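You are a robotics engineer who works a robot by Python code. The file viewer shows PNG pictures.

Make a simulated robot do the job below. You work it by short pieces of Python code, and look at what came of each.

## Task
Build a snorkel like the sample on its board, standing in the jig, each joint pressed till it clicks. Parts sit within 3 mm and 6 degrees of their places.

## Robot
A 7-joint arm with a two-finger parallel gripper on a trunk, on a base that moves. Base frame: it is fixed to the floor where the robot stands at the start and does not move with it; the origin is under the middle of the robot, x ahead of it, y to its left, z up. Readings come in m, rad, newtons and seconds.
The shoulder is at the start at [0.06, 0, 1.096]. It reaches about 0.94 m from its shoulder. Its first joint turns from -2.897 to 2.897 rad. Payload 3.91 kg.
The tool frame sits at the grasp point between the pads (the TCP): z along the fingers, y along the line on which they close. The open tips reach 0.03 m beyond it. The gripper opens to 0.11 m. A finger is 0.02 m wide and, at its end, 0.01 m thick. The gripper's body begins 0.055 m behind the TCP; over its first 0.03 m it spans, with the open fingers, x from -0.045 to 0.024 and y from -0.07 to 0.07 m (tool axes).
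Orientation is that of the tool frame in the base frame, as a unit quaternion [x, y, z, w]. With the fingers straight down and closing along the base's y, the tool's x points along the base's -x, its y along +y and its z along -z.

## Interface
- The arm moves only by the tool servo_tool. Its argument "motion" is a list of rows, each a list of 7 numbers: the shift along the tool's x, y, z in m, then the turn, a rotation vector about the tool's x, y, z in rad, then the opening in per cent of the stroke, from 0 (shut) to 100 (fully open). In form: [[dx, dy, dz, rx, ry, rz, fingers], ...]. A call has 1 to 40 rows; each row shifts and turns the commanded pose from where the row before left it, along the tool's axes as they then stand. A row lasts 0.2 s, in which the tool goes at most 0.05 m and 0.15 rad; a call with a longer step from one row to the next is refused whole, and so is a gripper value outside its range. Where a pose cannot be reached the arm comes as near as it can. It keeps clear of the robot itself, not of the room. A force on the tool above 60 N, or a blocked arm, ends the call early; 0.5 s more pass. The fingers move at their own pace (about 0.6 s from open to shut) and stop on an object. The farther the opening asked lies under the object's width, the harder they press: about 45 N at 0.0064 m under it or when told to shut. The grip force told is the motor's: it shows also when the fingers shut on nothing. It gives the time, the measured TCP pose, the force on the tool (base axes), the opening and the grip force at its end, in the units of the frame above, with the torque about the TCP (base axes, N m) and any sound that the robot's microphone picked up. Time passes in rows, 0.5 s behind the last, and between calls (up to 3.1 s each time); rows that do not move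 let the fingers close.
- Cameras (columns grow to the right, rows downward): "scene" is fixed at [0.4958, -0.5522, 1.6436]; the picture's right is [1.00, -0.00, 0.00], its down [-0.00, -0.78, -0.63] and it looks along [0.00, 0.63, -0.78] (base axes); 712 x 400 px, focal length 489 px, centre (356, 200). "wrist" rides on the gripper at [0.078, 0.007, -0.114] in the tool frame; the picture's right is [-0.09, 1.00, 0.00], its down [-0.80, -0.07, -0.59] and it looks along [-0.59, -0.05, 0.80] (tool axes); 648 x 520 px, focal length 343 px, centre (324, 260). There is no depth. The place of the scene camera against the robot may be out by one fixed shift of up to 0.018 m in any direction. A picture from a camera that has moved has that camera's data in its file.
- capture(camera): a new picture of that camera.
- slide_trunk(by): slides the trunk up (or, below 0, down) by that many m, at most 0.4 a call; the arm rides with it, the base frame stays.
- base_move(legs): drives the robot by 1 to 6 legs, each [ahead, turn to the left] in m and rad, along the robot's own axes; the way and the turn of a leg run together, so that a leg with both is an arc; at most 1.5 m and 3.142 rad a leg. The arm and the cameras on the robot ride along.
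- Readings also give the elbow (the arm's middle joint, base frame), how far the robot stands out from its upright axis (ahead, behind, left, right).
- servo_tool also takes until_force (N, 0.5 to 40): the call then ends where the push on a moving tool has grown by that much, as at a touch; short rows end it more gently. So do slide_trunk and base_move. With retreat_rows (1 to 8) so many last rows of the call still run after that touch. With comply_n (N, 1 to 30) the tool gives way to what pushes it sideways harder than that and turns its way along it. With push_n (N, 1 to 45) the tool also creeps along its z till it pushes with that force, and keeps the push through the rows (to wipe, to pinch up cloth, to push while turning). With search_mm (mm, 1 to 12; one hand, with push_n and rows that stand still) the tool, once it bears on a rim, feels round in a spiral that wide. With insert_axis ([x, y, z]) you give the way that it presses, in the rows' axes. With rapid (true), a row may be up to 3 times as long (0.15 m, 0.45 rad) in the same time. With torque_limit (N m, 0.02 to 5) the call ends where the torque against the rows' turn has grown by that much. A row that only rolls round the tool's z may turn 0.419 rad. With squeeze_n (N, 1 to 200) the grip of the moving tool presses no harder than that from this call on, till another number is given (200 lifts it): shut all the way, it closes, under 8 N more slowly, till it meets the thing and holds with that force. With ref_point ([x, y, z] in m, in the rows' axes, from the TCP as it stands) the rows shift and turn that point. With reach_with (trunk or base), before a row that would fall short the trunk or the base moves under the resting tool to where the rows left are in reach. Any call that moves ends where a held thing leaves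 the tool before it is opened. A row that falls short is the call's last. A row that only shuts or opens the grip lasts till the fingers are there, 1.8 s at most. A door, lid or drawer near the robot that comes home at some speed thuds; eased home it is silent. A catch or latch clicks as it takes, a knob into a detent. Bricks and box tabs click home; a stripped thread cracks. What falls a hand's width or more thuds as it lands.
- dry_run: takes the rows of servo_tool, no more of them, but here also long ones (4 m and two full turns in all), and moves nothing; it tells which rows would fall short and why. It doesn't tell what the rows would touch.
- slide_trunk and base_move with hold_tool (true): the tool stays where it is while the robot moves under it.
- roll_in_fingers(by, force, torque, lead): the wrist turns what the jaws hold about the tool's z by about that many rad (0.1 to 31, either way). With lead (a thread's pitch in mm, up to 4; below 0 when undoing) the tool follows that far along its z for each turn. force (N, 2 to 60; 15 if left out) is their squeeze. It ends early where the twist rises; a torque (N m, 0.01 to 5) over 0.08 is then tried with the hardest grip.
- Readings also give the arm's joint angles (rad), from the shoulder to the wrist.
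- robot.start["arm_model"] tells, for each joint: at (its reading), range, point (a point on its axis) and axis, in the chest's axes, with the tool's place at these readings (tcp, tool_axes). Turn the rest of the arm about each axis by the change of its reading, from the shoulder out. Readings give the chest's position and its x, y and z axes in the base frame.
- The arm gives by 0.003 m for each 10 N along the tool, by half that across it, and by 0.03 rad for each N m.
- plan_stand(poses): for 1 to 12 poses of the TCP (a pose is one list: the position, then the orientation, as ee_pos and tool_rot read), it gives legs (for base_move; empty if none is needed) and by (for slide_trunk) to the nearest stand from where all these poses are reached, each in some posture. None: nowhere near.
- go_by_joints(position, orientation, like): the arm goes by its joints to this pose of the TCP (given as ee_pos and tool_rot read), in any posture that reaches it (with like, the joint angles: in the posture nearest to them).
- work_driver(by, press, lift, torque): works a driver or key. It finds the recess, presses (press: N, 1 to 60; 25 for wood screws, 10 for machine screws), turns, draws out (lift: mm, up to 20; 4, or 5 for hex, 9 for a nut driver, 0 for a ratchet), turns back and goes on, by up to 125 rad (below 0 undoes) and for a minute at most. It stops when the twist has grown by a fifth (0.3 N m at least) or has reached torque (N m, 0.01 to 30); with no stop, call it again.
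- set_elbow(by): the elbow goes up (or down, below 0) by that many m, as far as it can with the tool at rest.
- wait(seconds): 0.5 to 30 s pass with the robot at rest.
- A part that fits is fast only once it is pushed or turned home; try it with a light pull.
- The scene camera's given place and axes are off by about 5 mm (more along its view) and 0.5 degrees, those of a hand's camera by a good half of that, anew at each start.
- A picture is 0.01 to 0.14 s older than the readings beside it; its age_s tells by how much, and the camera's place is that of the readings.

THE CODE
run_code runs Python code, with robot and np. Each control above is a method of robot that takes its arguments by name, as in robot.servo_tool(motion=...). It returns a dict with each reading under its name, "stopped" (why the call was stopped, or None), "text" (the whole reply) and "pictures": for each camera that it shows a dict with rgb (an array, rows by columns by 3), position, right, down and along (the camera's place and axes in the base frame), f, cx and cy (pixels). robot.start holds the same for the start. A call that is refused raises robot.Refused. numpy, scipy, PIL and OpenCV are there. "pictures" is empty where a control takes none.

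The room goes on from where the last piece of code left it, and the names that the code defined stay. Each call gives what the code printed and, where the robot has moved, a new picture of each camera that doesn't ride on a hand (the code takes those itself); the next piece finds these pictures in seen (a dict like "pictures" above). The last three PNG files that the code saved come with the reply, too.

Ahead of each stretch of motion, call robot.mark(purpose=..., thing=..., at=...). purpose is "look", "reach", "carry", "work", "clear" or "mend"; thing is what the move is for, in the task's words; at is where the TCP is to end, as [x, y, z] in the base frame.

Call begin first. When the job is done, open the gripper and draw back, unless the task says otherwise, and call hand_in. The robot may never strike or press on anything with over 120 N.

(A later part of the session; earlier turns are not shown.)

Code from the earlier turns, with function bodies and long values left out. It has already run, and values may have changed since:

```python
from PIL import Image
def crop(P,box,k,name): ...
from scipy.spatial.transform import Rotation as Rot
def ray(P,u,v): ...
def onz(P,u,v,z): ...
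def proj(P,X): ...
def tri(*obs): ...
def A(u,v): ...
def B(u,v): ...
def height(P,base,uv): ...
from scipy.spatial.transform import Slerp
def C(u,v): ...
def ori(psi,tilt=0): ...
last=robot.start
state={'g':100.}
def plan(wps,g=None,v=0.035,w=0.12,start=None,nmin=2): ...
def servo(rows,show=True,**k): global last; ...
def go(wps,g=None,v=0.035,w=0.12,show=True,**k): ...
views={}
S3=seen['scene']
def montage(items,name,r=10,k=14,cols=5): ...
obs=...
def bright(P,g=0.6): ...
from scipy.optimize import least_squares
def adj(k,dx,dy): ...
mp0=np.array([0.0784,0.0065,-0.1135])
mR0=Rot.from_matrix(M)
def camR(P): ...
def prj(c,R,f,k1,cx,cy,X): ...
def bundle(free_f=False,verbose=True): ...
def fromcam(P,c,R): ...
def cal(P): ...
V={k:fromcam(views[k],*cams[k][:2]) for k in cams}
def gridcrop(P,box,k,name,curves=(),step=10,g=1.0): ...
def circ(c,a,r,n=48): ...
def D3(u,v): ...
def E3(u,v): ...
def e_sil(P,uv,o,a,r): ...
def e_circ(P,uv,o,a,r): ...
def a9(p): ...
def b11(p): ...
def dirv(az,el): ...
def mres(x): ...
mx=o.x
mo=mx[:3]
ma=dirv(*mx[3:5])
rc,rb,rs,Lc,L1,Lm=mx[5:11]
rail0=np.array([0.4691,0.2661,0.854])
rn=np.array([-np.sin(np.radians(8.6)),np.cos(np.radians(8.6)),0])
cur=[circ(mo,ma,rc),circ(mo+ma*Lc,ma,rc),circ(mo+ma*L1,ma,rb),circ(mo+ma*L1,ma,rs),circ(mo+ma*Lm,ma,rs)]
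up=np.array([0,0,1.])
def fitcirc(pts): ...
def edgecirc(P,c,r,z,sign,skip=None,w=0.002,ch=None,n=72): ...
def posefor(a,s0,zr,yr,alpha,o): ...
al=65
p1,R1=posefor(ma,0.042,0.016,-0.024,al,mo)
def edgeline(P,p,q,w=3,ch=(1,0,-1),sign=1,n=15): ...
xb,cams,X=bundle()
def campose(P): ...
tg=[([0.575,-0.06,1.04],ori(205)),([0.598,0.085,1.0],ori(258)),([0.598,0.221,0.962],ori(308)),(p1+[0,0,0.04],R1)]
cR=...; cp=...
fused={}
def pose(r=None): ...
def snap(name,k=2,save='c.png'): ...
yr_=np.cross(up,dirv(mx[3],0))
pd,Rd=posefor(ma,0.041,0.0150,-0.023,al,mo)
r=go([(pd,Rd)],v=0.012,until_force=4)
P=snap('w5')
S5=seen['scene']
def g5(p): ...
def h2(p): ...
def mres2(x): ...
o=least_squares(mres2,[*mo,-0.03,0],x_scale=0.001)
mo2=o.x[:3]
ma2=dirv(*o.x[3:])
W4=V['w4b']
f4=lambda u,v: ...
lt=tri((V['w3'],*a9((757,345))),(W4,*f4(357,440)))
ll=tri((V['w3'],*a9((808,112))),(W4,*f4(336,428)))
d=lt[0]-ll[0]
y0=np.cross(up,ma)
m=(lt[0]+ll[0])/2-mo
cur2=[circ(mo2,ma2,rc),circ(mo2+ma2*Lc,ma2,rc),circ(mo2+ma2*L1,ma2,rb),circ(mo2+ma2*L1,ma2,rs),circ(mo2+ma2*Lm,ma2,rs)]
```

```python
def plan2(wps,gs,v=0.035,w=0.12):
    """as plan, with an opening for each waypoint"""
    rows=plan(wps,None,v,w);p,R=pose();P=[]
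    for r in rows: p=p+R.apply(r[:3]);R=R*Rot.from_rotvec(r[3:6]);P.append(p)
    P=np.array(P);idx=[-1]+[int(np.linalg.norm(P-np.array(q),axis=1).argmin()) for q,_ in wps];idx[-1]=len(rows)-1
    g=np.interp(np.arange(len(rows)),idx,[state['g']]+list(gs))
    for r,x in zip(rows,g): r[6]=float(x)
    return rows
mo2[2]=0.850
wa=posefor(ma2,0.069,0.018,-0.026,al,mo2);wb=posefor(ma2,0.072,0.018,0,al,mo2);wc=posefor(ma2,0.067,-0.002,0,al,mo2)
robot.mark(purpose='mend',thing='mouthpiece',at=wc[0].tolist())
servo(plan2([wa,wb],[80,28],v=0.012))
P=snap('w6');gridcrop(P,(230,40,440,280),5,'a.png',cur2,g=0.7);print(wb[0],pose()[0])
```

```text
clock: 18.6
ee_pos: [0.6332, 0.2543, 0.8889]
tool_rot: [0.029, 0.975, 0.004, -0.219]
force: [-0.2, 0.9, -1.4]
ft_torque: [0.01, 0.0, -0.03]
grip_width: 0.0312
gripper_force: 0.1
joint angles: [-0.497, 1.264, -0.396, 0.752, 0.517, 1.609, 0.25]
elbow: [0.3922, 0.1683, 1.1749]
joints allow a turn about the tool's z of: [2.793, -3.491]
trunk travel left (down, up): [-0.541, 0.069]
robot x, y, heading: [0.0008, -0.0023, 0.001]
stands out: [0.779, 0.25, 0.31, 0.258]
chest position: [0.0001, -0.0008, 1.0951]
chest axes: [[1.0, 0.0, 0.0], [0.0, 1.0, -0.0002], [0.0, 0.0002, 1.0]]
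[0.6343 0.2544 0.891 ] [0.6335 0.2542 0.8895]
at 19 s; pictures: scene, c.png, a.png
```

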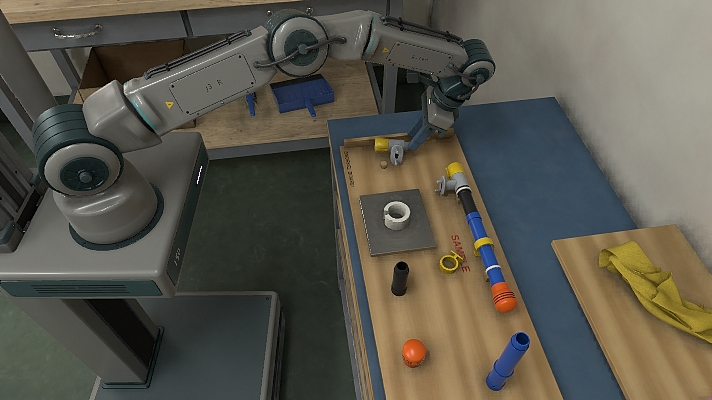

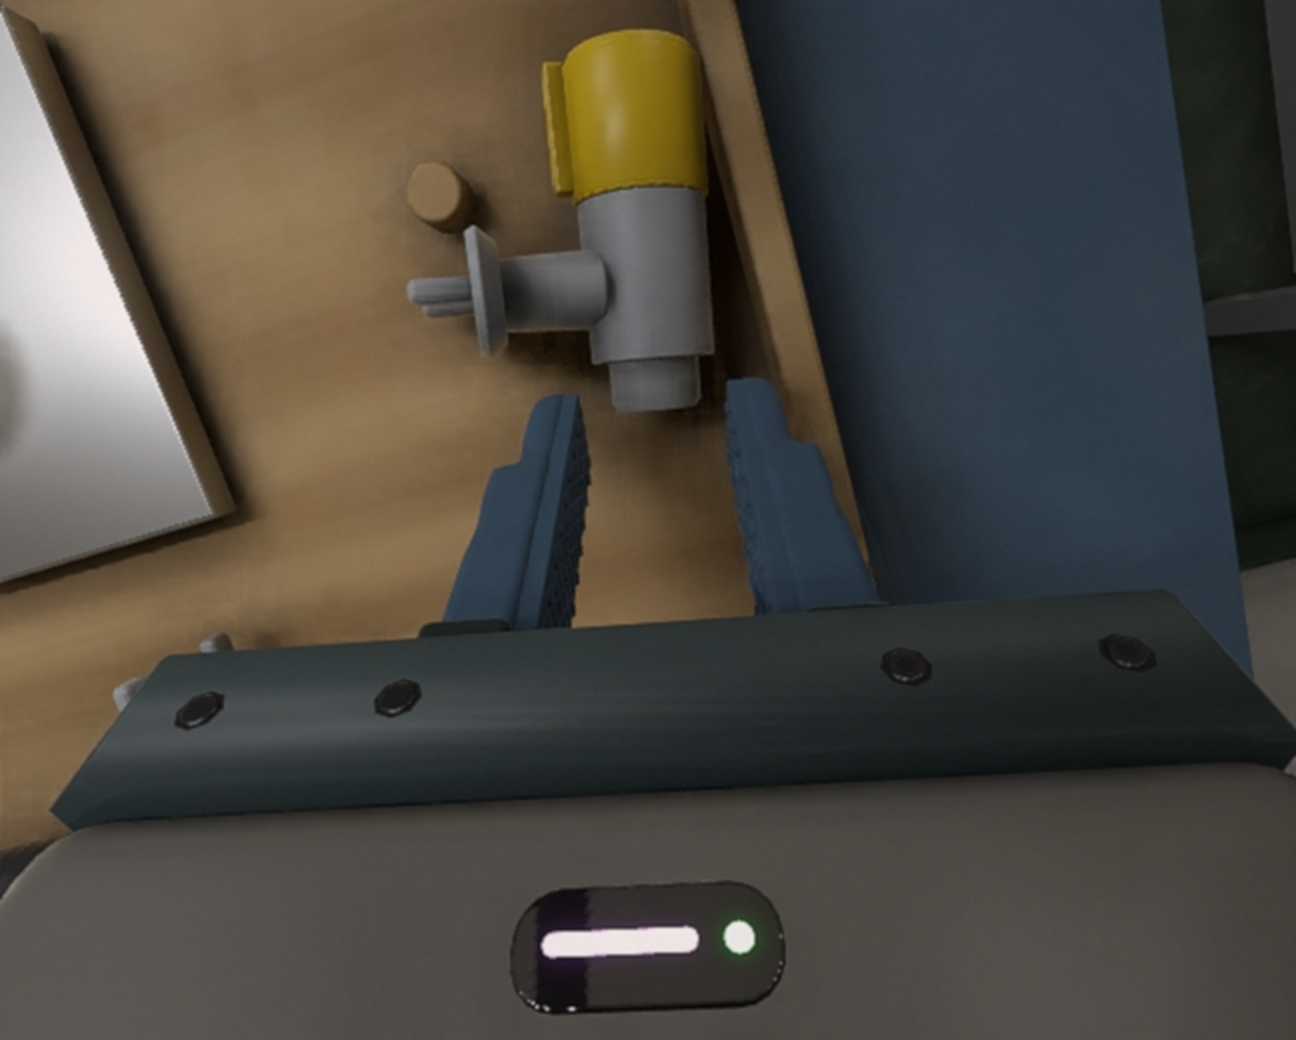

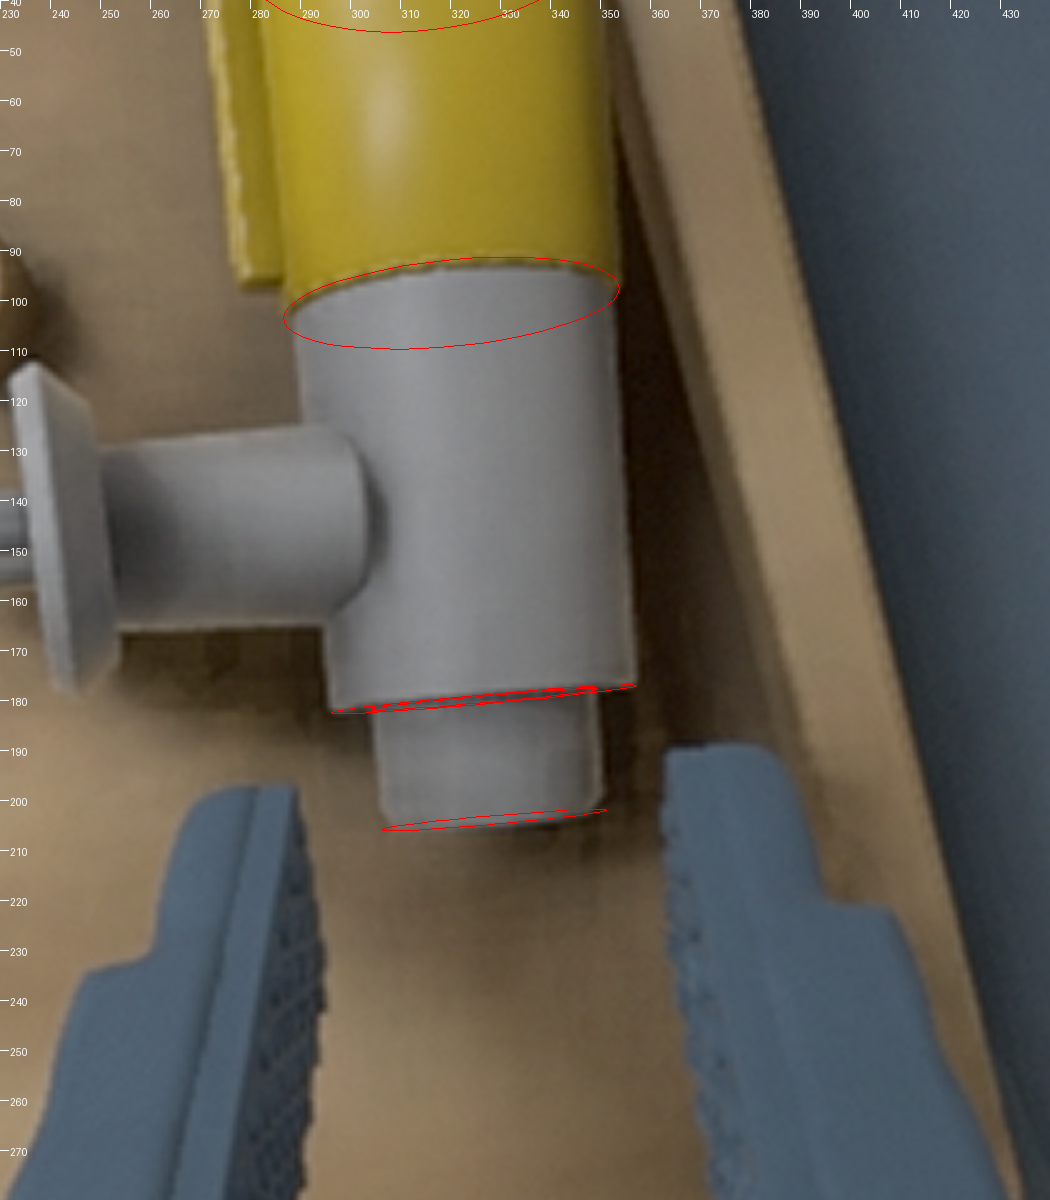

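```python
wc=posefor(ma2,0.0664,-0.003,0,al,mo2)
go([wc],v=0.007,until_force=4)
P=snap('w7');gridcrop(P,(230,20,440,260),5,'a.png',cur2,g=0.7);print(wc[0],pose()[0])
```

```text
clock: 20.0
ee_pos: [0.6288, 0.2547, 0.8705]
tool_rot: [0.024, 0.976, 0.007, -0.216]
force: [0.4, 0.5, 0.0]
ft_torque: [-0.01, -0.06, -0.01]
grip_width: 0.0312
gripper_force: 0.0
joint angles: [-0.508, 1.265, -0.387, 0.805, 0.518, 1.55, 0.225]
elbow: [0.3946, 0.1717, 1.1759]
joints allow a turn about the tool's z of: [2.967, -3.491]
trunk travel left (down, up): [-0.541, 0.069]
robot x, y, heading: [0.0008, -0.0023, 0.001]
stands out: [0.771, 0.25, 0.31, 0.258]
chest position: [0.0001, -0.0008, 1.0951]
chest axes: [[1.0, 0.0, 0.0], [0.0, 1.0, -0.0002], [0.0, 0.0002, 1.0]]
[0.6287 0.2547 0.87  ] [0.6283 0.2545 0.8703]
at 20 s; pictures: scene, c.png, a.png
```

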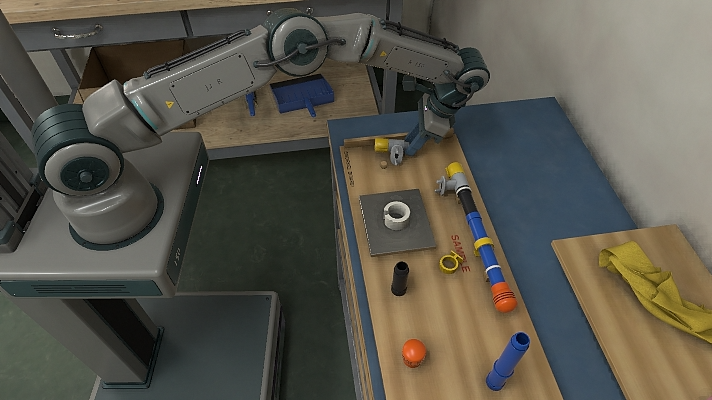

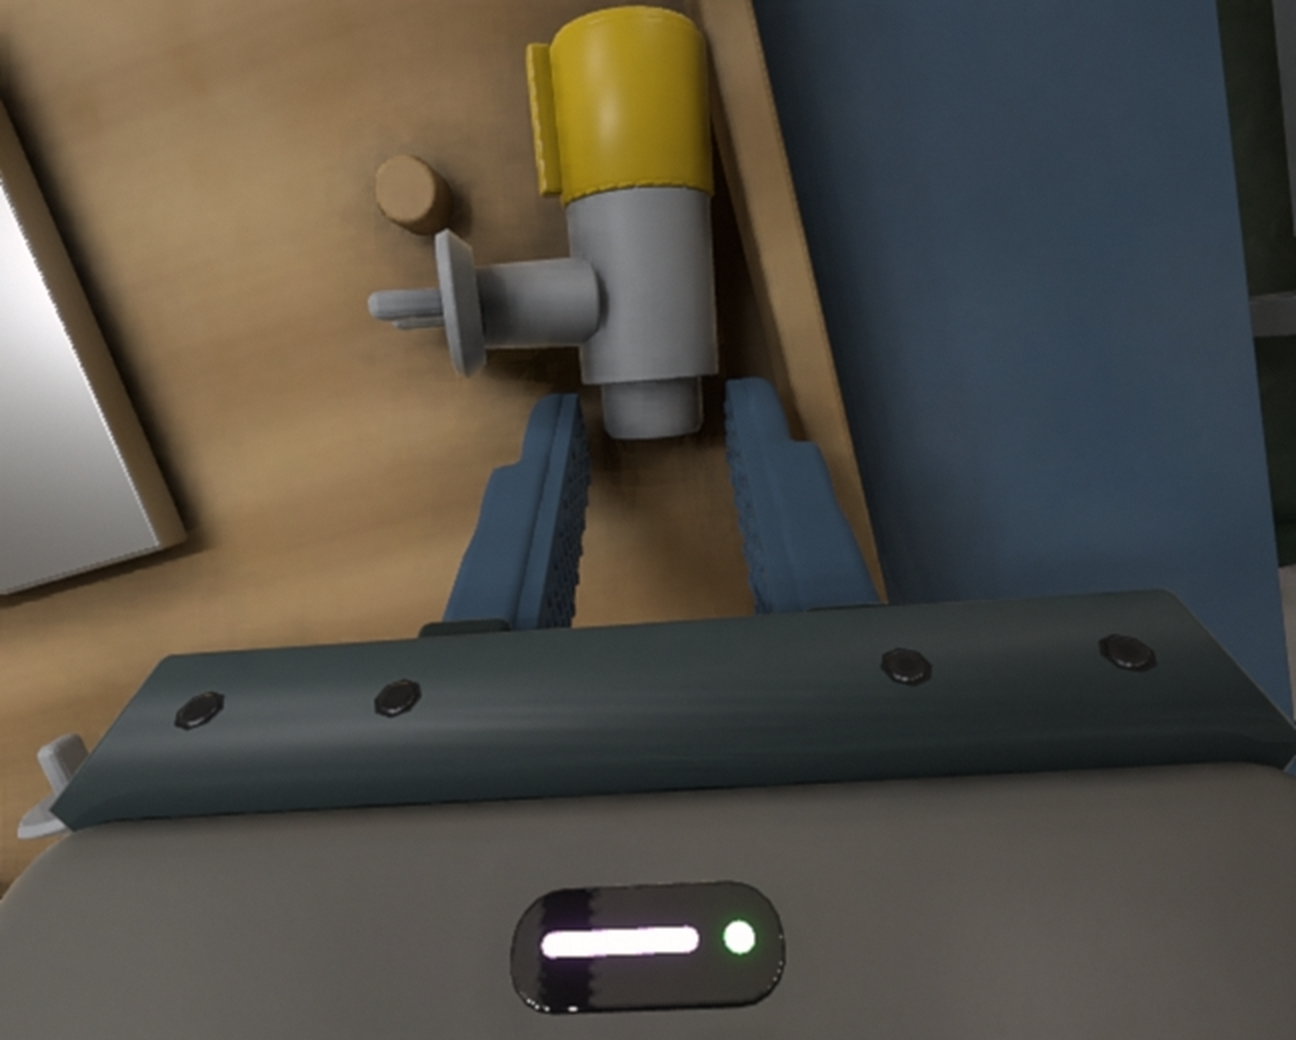

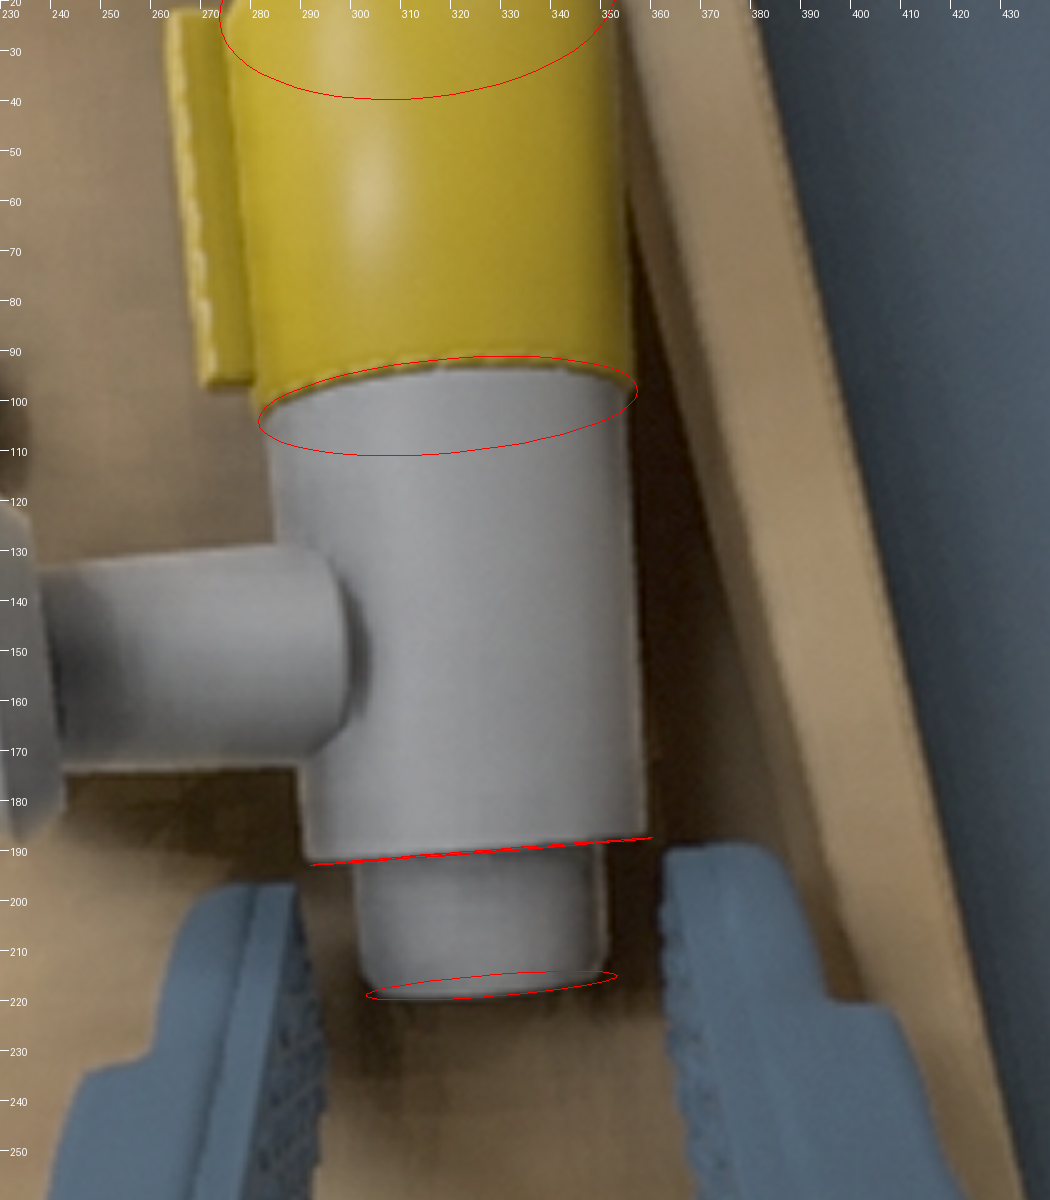

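```python
def grip(g,**k): return servo([[0,0,0,0,0,0,float(g)]],**k)
grip(0,squeeze_n=40)
P=snap('w8');gridcrop(P,(170,0,420,250),5,'a.png',cur2,g=0.7)
```

```text
clock: 20.9
ee_pos: [0.6289, 0.2551, 0.8703]
tool_rot: [0.023, 0.976, 0.006, -0.216]
force: [-0.2, -0.7, 0.0]
mean force: [-0.18, -0.01, 0.01]
ft_torque: [-0.02, 0.04, 0.03]
grip_width: 0.0206
gripper_force: 40.5
joint angles: [-0.506, 1.269, -0.387, 0.799, 0.517, 1.553, 0.225]
elbow: [0.3962, 0.1698, 1.1763]
joints allow a turn about the tool's z of: [2.967, -3.491]
trunk travel left (down, up): [-0.541, 0.069]
robot x, y, heading: [0.0008, -0.0023, 0.001]
stands out: [0.772, 0.25, 0.311, 0.258]
chest position: [0.0002, -0.0008, 1.0951]
chest axes: [[1.0, -0.0001, -0.0001], [0.0001, 1.0, -0.0001], [0.0001, 0.0001, 1.0]]
at 21 s; pictures: scene, c.png, a.png
```

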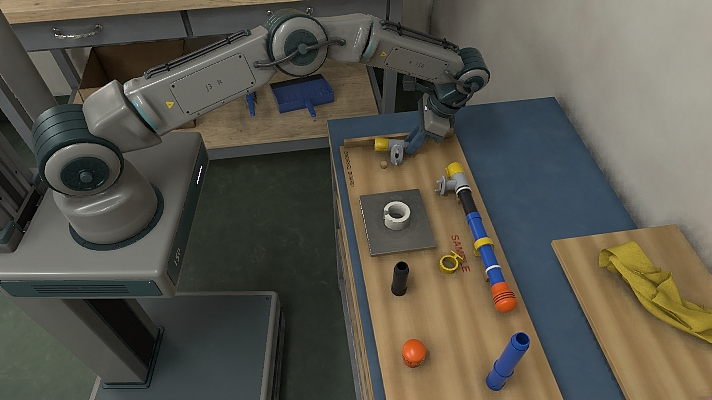

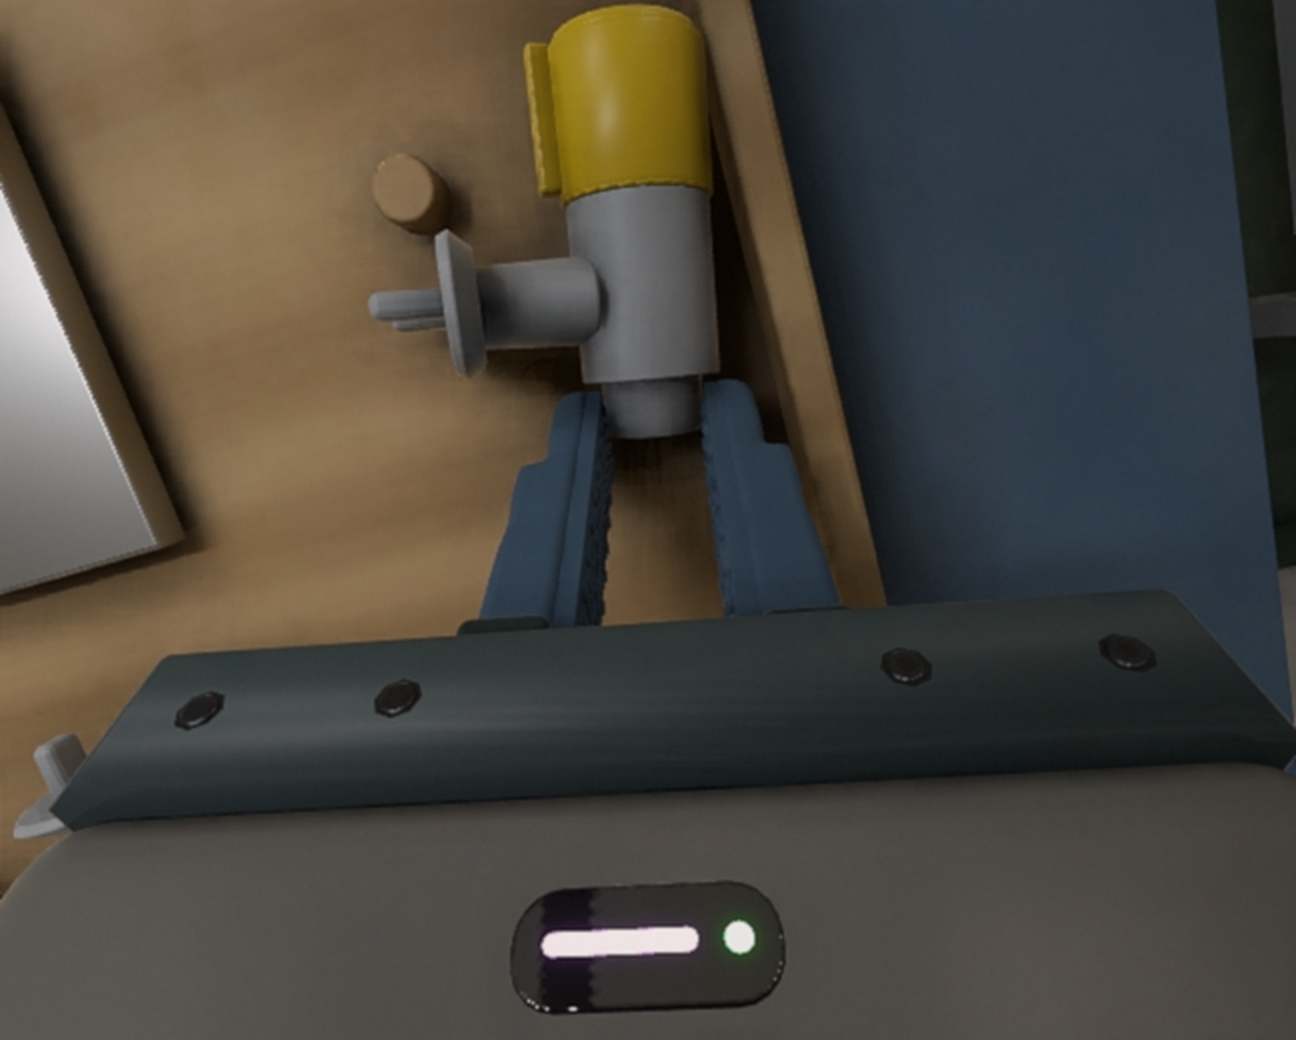

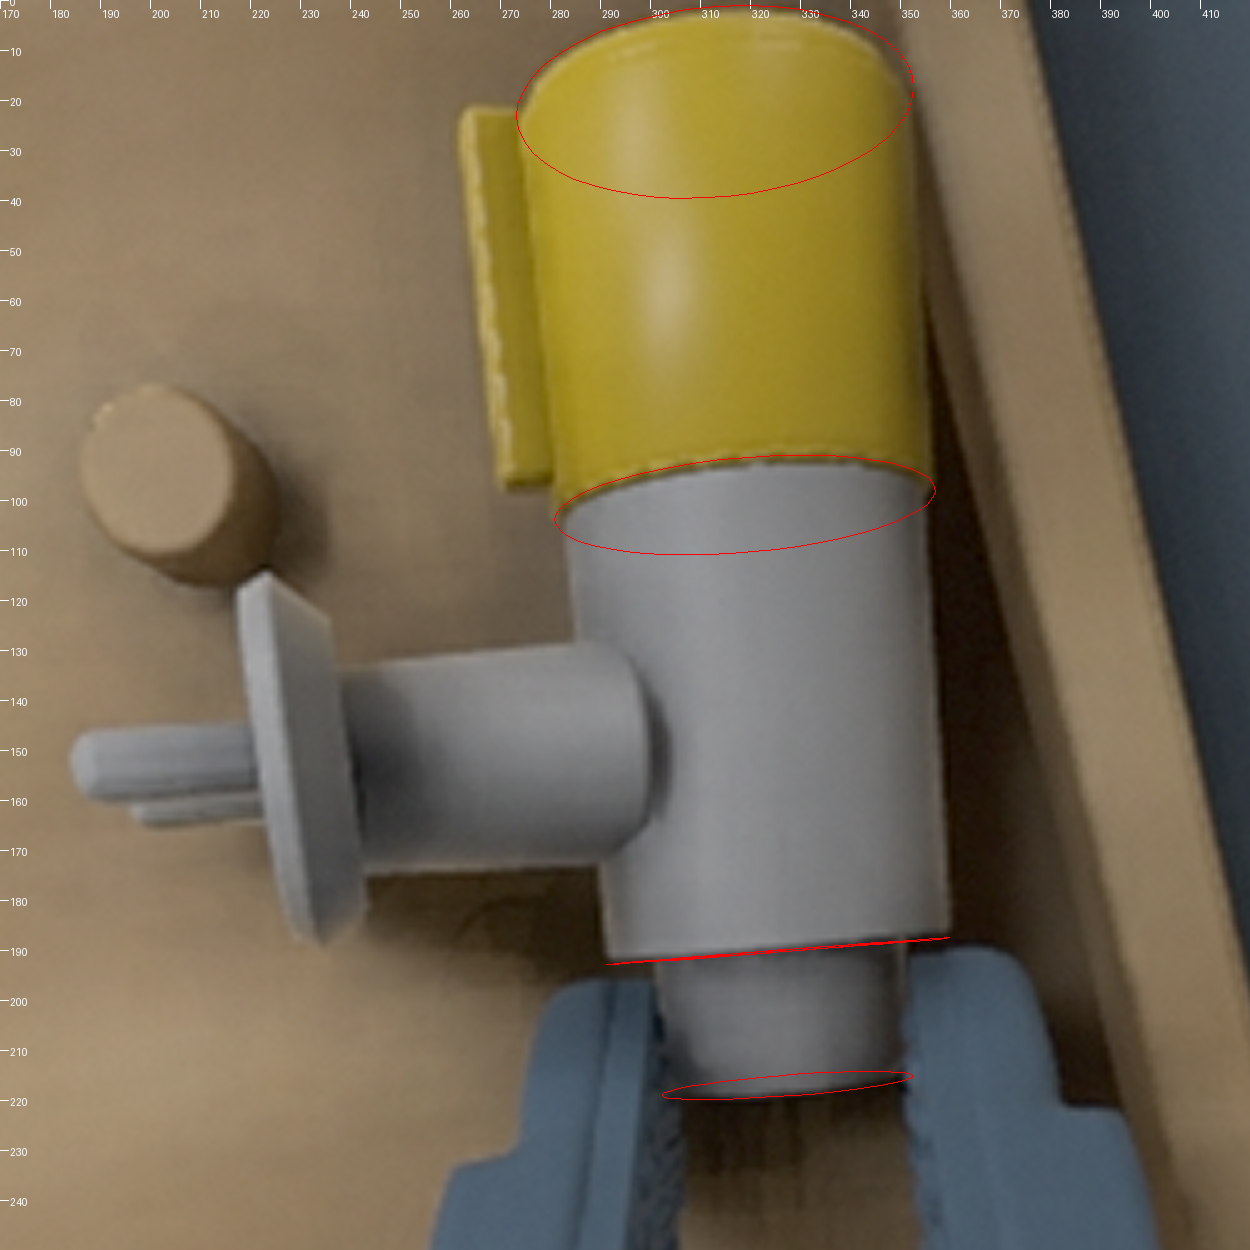

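```python
def lug(o,a,rho,mt,h,s,sg):
    y=np.cross(up,a);y/=np.linalg.norm(y);u=np.cross(a,y);m=-y*np.cos(rho)+u*np.sin(rho);n=y*np.sin(rho)+u*np.cos(rho);return o+a*s+m*mt+n*h*sg
L_=[('w8',mo2,ma2,(184,153.2),(196.2,162.5)),('w5',mo2,ma2,(292.5,193.5),(285.6,189.5)),('w6',mo2,ma2,(203.3,146),(211.5,155.5))]
def lres(x): return np.concatenate([np.r_[proj(V[k],lug(o,a,*x,1))-t,proj(V[k],lug(o,a,*x,-1))-l] for k,o,a,t,l in L_])
o=least_squares(lres,[0.2,0.053,0.0155,0.0485],x_scale=0.001);print(np.degrees(o.x[0]),o.x,o.fun.round(1));rho=o.x[0];lugp=o.x[1:]
J=np.array([0.5765,0.0487]);nm=(X['n1']+X['n4']+X['n2']+X['n3'])/4;print('notch dir',np.degrees(np.arctan2(*(nm[:2]-J)[::-1]))%360, np.degrees(np.arctan2(*(X['NW']-X['NE'])[1::-1]))%360,np.degrees(np.arctan2(*(X['SW']-X['SE'])[1::-1]))%360)
def frame(a,m):
    a=np.array(a,float);a/=np.linalg.norm(a);m=np.array(m)-a*(a@m);m/=np.linalg.norm(m);return Rot.from_matrix(np.stack([m,np.cross(a,m),a],1))
Rm=frame(ma2,lug(mo2,ma2,rho,1,0,0,1)-mo2);pt,Rt=pose()
inh=(Rt.inv().apply(mo2-pt),Rt.inv()*Rm);print(inh[0],inh[1].as_matrix())
def toolfor(o,Rp,inh): R=Rp*inh[1].inv();return np.array(o)-R.apply(inh[0]),R
def partat(inh): p,R=pose();return p+R.apply(inh[0]),R*inh[1]
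NOT=188.6;Rgoal=frame(up,dirv(np.radians(NOT),0))
ph,Rh=toolfor([*J,0.890],Rgoal,inh);print(ph,Rh.as_matrix())
way=[(pt+[0.0,-0.004,0.035],Rt),((pt+ph)/2+[0,0,0.075],Slerp([0,1],Rot.concatenate([Rt,Rh]))(0.5)),(ph,Rh)]
rows=plan(way,v=0.025,w=0.12);print(len(rows),robot.dry_run(motion=rows)['text'])
p,R=pose()
for r in rows:
    p=p+R.apply(r[:3]);R=R*Rot.from_rotvec(r[3:6]);o_=p+R.apply(inh[0]);print(p,o_,'lug',o_+(R*inh[1]).apply([0.053,0,0.048]),'cam',p+R.apply(mp0))
```

```text
14.224923057460021 [0.2483 0.0538 0.0156 0.0486] [-0.7  0.3 -0.  -1.   1.  -0.9  0.2  0.5 -0.3  1.   0.1  0.3]
notch dir 188.00957914899314 188.61887519665464 188.48392604050426
[0.0711 0.0003 0.0553] [[ 0.1088 -0.401  -0.9096]
 [-0.9687 -0.248  -0.0066]
 [-0.2229  0.8819 -0.4155]]
[0.5687 0.0679 0.9777] [[-0.1676  0.9208  0.3523]
 [ 0.3802  0.39   -0.8386]
 [-0.9096 -0.0066 -0.4155]]
19 every row is in reach
[0.6284 0.2543 0.8792] [0.5407 0.2588 0.859 ] lug [0.5859 0.2049 0.8717] cam [0.6055 0.2616 1.0151]
[0.6284 0.2524 0.8965] [0.5407 0.2569 0.8764] lug [0.5859 0.2031 0.8891] cam [0.6055 0.2597 1.0325]
[0.628  0.248  0.9154] [0.5417 0.2545 0.8907] lug [0.5844 0.1997 0.9075] cam [0.5986 0.2609 1.0497]
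[0.6261 0.2403 0.9328] [0.5427 0.2499 0.9003] lug [0.5806 0.194  0.924 ] cam [0.5863 0.2632 1.0631]
[0.6229 0.23   0.9495] [0.5432 0.2419 0.9093] lug [0.5756 0.1858 0.9394] cam [0.5736 0.2632 1.0742]
[0.6186 0.2178 0.9648] [0.5434 0.2313 0.917 ] lug [0.5699 0.1756 0.9531] cam [0.561  0.2613 1.0825]
[0.6138 0.2044 0.978 ] [0.5438 0.2188 0.9231] lug [0.5638 0.1641 0.9646] cam [0.549  0.2582 1.0874]
[0.6087 0.1904 0.9884] [0.5446 0.205  0.9269] lug [0.5578 0.1521 0.9731] cam [0.5381 0.2544 1.0885]
[0.6037 0.1767 0.9956] [0.546  0.1908 0.9279] lug [0.5522 0.1402 0.9781] cam [0.5288 0.2505 1.0851]
[0.5993 0.1639 0.9988] [0.5484 0.1767 0.9256] lug [0.5474 0.1292 0.979 ] cam [0.5216 0.247  1.0769]
[0.5955 0.1521 0.9989] [0.5518 0.1629 0.9208] lug [0.5435 0.119  0.9766] cam [0.5163 0.244  1.0649]
[0.5916 0.1402 0.9986] [0.5554 0.1485 0.9166] lug [0.5399 0.1086 0.9739] cam [0.5127 0.2402 1.052 ]
[0.5878 0.1284 0.9979] [0.5592 0.1333 0.9126] lug [0.5366 0.098  0.9706] cam [0.5106 0.2355 1.0382]
[0.584  0.1164 0.9964] [0.563  0.1174 0.9088] lug [0.5336 0.0871 0.9665] cam [0.51   0.2298 1.0235]
[0.5802 0.1044 0.9939] [0.5667 0.101  0.9049] lug [0.5308 0.076  0.9615] cam [0.5109 0.223  1.0077]
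[0.5763 0.0923 0.9902] [0.5703 0.084  0.9007] lug [0.5283 0.0645 0.9552] cam [0.5131 0.2151 0.9908]
[0.5725 0.0801 0.9848] [0.5736 0.0666 0.8958] lug [0.5261 0.0528 0.9474] cam [0.5167 0.2059 0.9728]
[0.5699 0.072  0.9803] [0.5756 0.0547 0.892 ] lug [0.5247 0.0448 0.9414] cam [0.5198 0.199  0.96  ]
[0.5687 0.0679 0.9777] [0.5765 0.0487 0.89  ] lug [0.5241 0.0408 0.938 ] cam [0.5215 0.1954 0.9535]
at 21 s; pictures: scene
```

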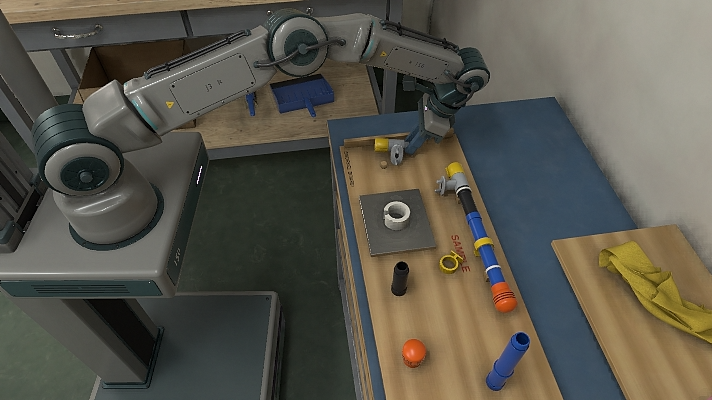

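```python
robot.mark(purpose='carry',thing='mouthpiece',at=toolfor([*J,0.8435],Rgoal,inh)[0].tolist())
servo(rows)
P=snap('w9')
def mcurves(o,R):
    a=R.apply([0,0,1.]);c=[circ(o,a,rc),circ(o+a*Lc,a,rc),circ(o+a*L1,a,rb),circ(o+a*Lm,a,rs)]
    for sg in(1,-1): c.append(o+R.apply([[0.04,sg*lugp[1],lugp[2]],[lugp[0],sg*lugp[1],lugp[2]]]))
    return c
jc=[(circ([*J,0.872],up,0.026),'lime'),(circ([*J,0.872],up,0.0184),'lime')]
gridcrop(P,(170,0,420,250),4,'a.png',mcurves(*partat(inh))+jc,g=0.7);gridcrop(cal(seen['scene']),(360,160,440,240),12,'b.png',mcurves(*partat(inh))+jc,g=0.8)
print(partat(inh)[0],partat(inh)[1].as_matrix())
```

```text
clock: 25.1
ee_pos: [0.5679, 0.0671, 0.9782]
tool_rot: [0.466, 0.7, -0.299, 0.452]
force: [0.1, 0.2, -0.3]
ft_torque: [0.02, -0.02, 0.05]
grip_width: 0.0206
gripper_force: 40.4
joint angles: [-1.353, 1.4, -1.344, 1.857, 0.253, 0.681, 1.464]
elbow: [0.1767, 0.3579, 1.1512]
joints allow a turn about the tool's z of: [2.094, -5.585]
trunk travel left (down, up): [-0.541, 0.069]
robot x, y, heading: [0.0008, -0.0023, 0.001]
stands out: [0.604, 0.25, 0.435, 0.258]
chest position: [0.0002, -0.0008, 1.0947]
chest axes: [[1.0, 0.0, -0.0001], [0.0, 1.0, -0.0002], [0.0001, 0.0002, 1.0]]
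[0.5768 0.0476 0.8909] [[-0.9894  0.1452 -0.0085]
 [-0.1452 -0.9894 -0.0022]
 [-0.0087 -0.0009  1.    ]]
at 25 s; pictures: scene, c.png, a.png, b.png
```

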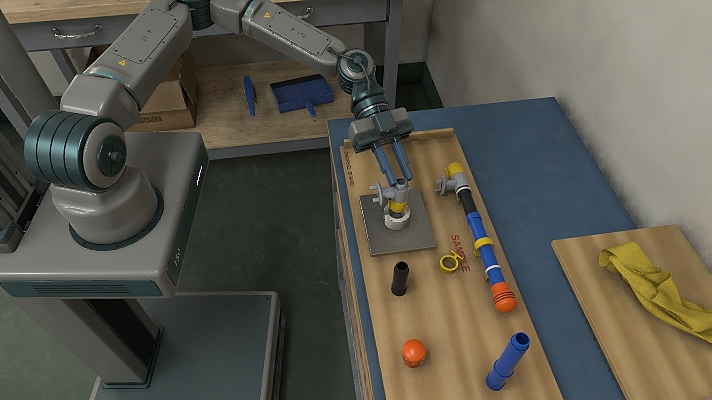

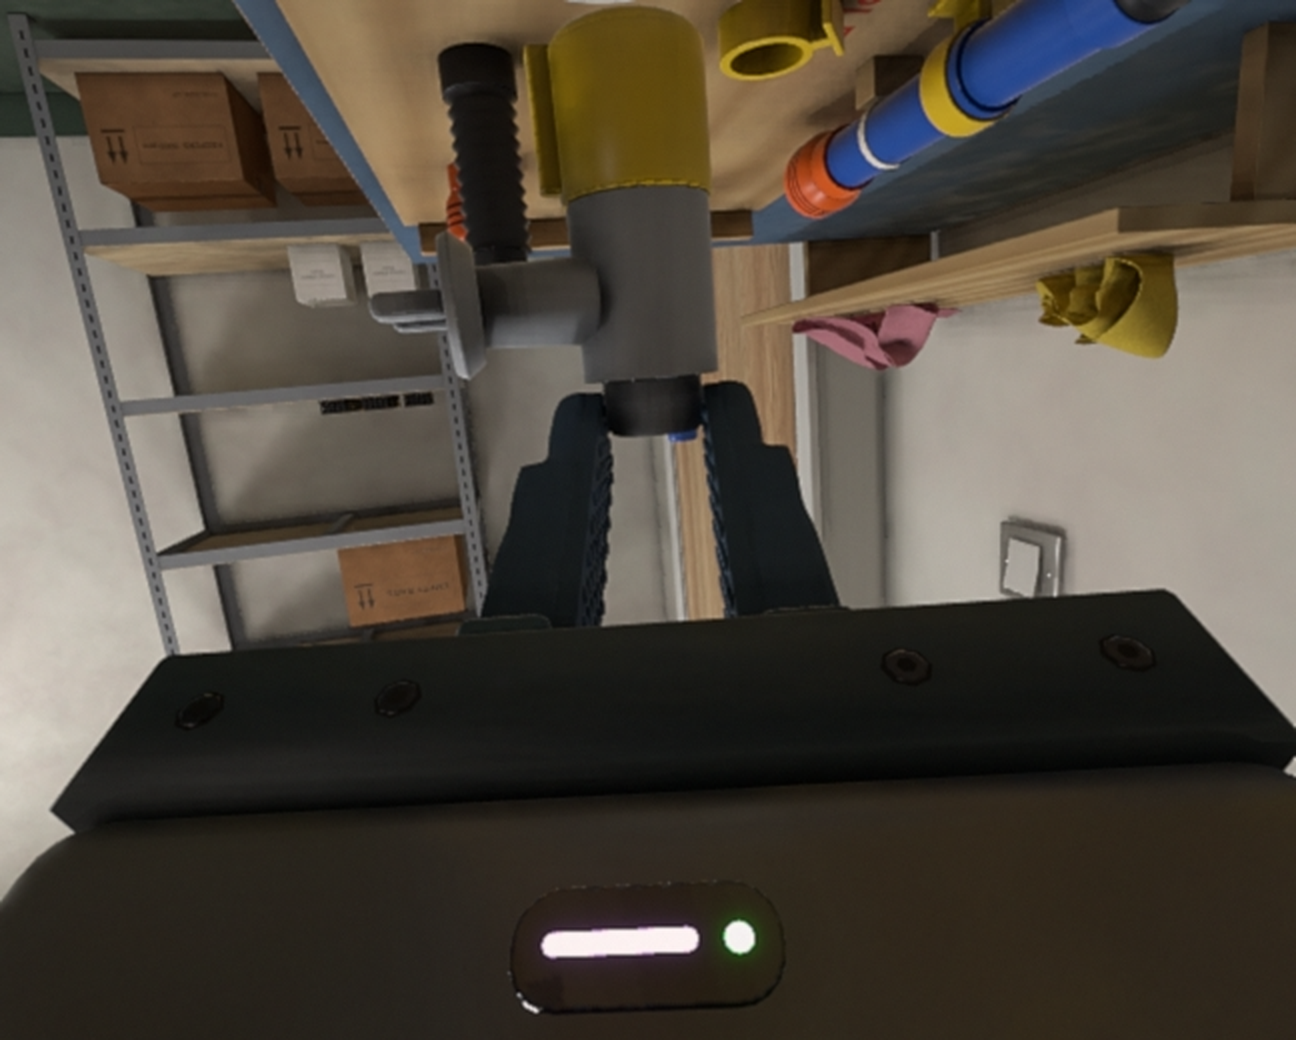

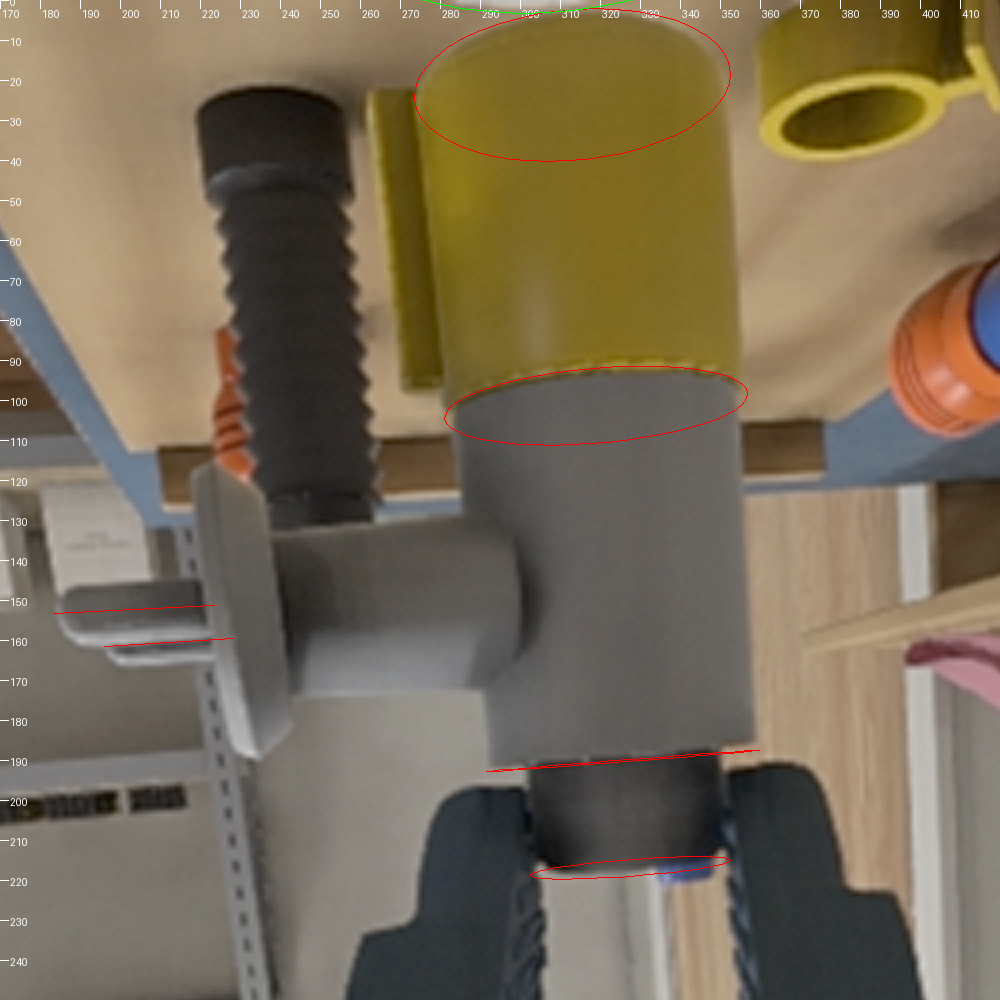

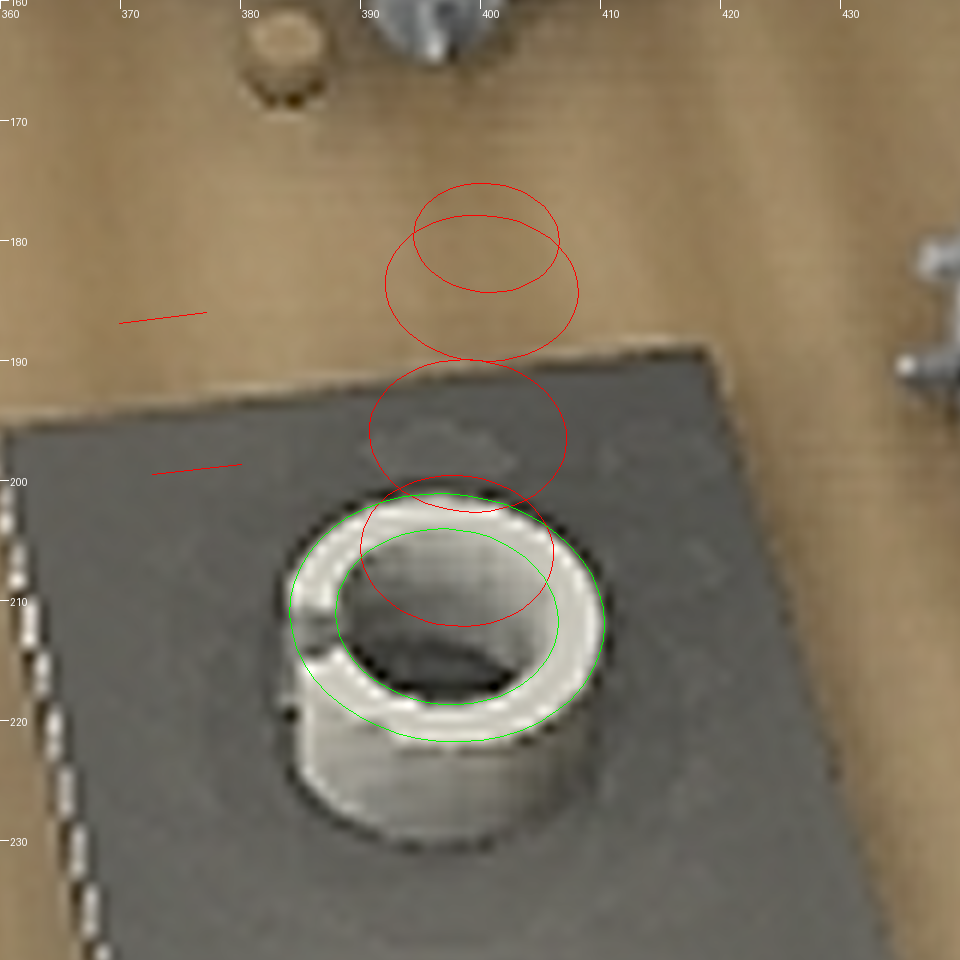

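```python
V['s9']=cal(seen['scene'])
gridcrop(V['s9'],(360,160,440,240),12,'b.png',mcurves(*partat(inh))+jc,g=0.8)
def widths(P,rows_):
    out=[]
    for v,ul,ur in rows_:
        l=edgeline(P,(ul,v-2),(ul,v+2),w=4,ch=(1,1,1),sign=0,n=5)[:,0].mean();r=edgeline(P,(ur,v-2),(ur,v+2),w=4,ch=(1,1,1),sign=0,n=5)[:,0].mean();out.append((v,round(l,1),round(r,1)))
    return out
a=bright(V['w8'],0.7)['rgb'];b=bright(V['w9'],0.7)['rgb']
im=np.concatenate([a[0:230,250:370],b[0:230,250:370]],1);Image.fromarray(im).resize((240*5,230*5),Image.BICUBIC).save('a.png')
```

```text
at 25 s; pictures: b.png, a.png
```

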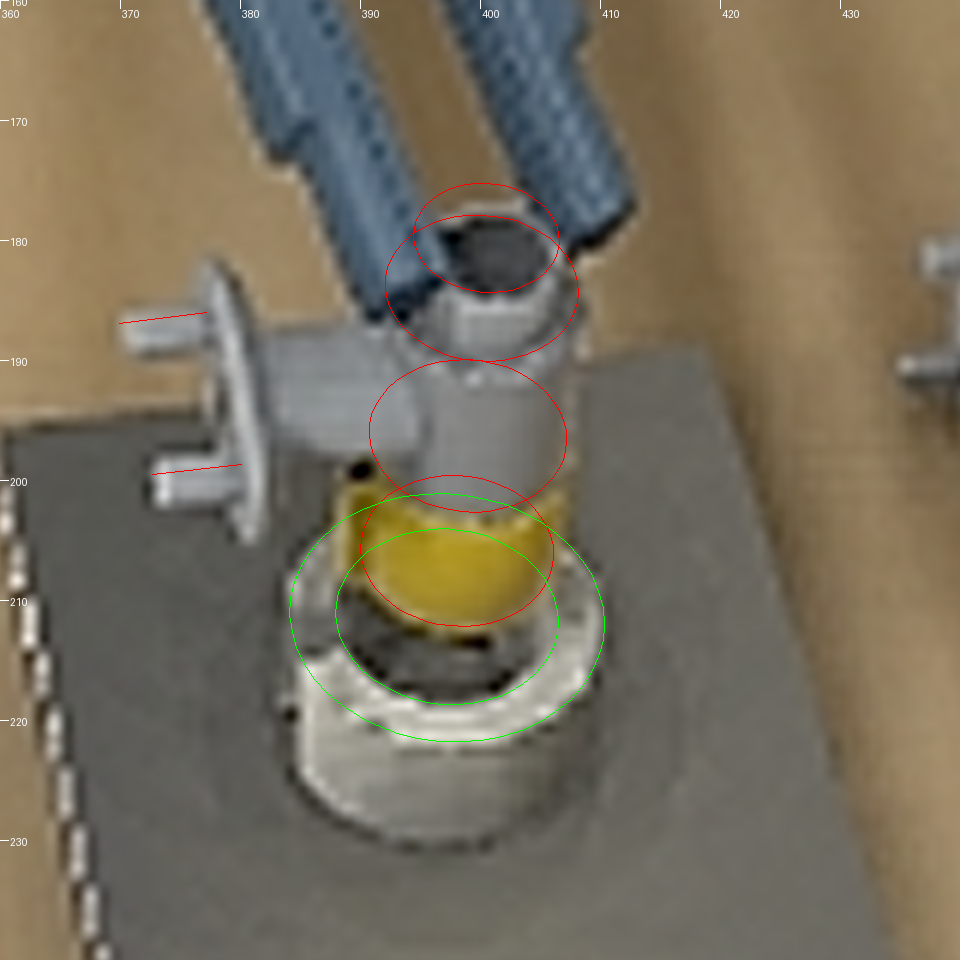

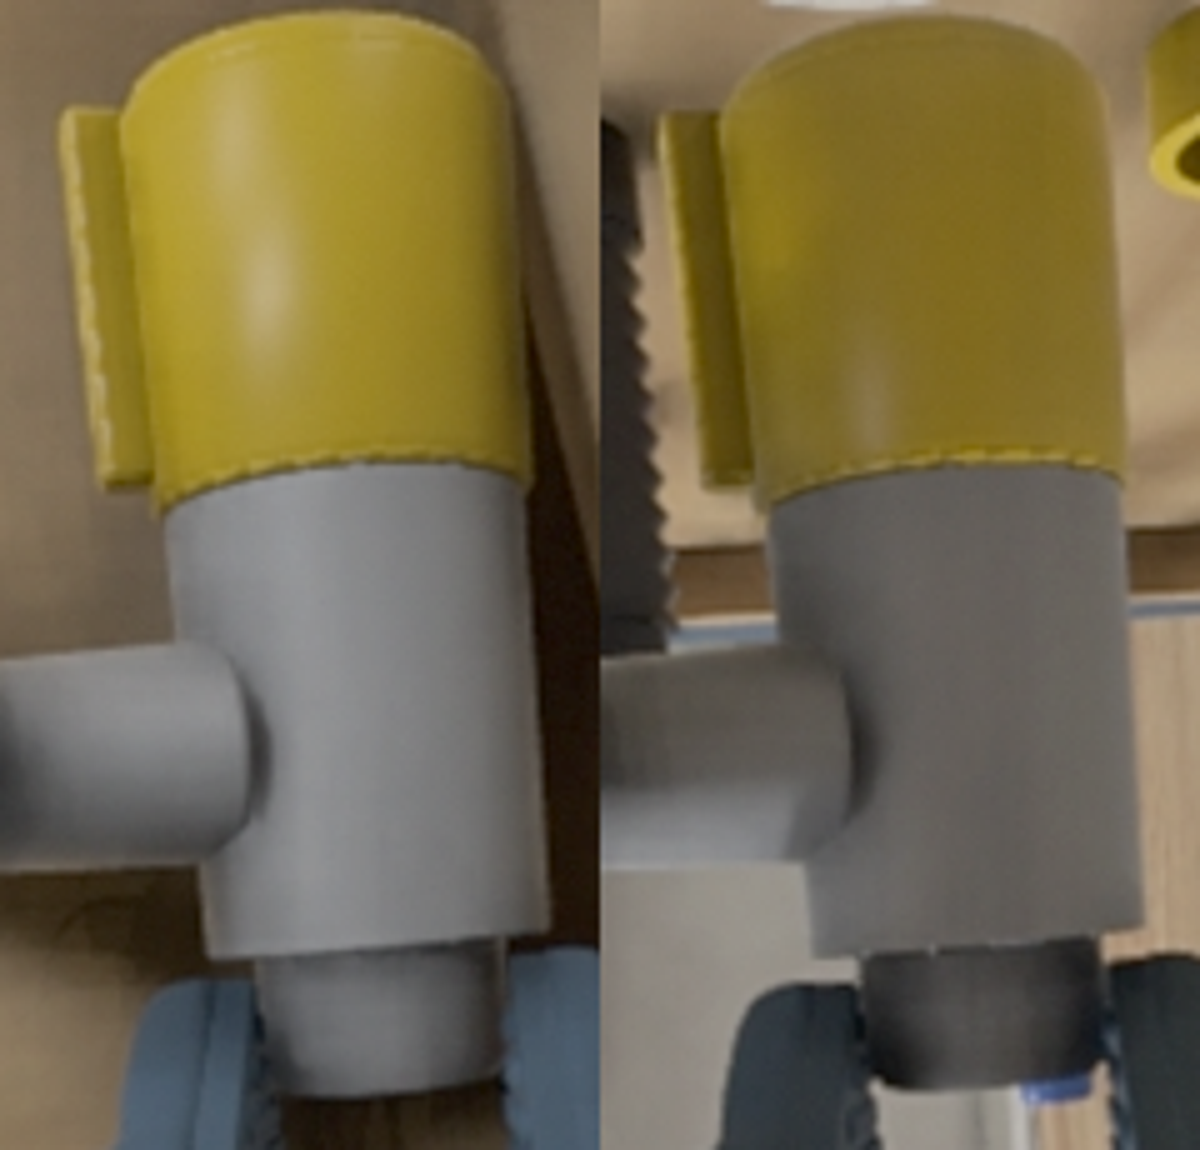

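```python
Jg=J+[0,0.0006]
r=go([toolfor([*Jg,0.880],Rgoal,inh),toolfor([*Jg,0.868],Rgoal,inh),toolfor([*Jg,0.840],Rgoal,inh)],v=0.004,until_force=5)
P=snap('w10');print(partat(inh)[0])
gridcrop(P,(170,0,420,250),4,'a.png',mcurves(*partat(inh))+jc,g=0.7)
```

```text
clock: 28.5
ee_pos: [0.5686, 0.0701, 0.9335]
tool_rot: [0.463, 0.704, -0.3, 0.448]
force: [0.1, 0.1, 0.6]
ft_torque: [-0.02, 0.0, -0.01]
grip_width: 0.0206
gripper_force: 40.1
joint angles: [-1.34, 1.466, -1.283, 1.836, 0.286, 0.66, 1.508]
elbow: [0.183, 0.3626, 1.1231]
joints allow a turn about the tool's z of: [2.094, -5.585]
trunk travel left (down, up): [-0.54, 0.07]
robot x, y, heading: [0.0008, -0.0023, 0.001]
stands out: [0.604, 0.25, 0.435, 0.258]
chest position: [0.0001, -0.0007, 1.0947]
chest axes: [[1.0, -0.0001, 0.0], [0.0001, 1.0, -0.0003], [0.0, 0.0003, 1.0]]
stopped in row 14: the force on the tool changed by as much as was asked; the commanded pose now lies on the row's line, as far along as the tool got
[0.5763 0.0507 0.8462]
at 28 s; pictures: scene, c.png, a.png
```

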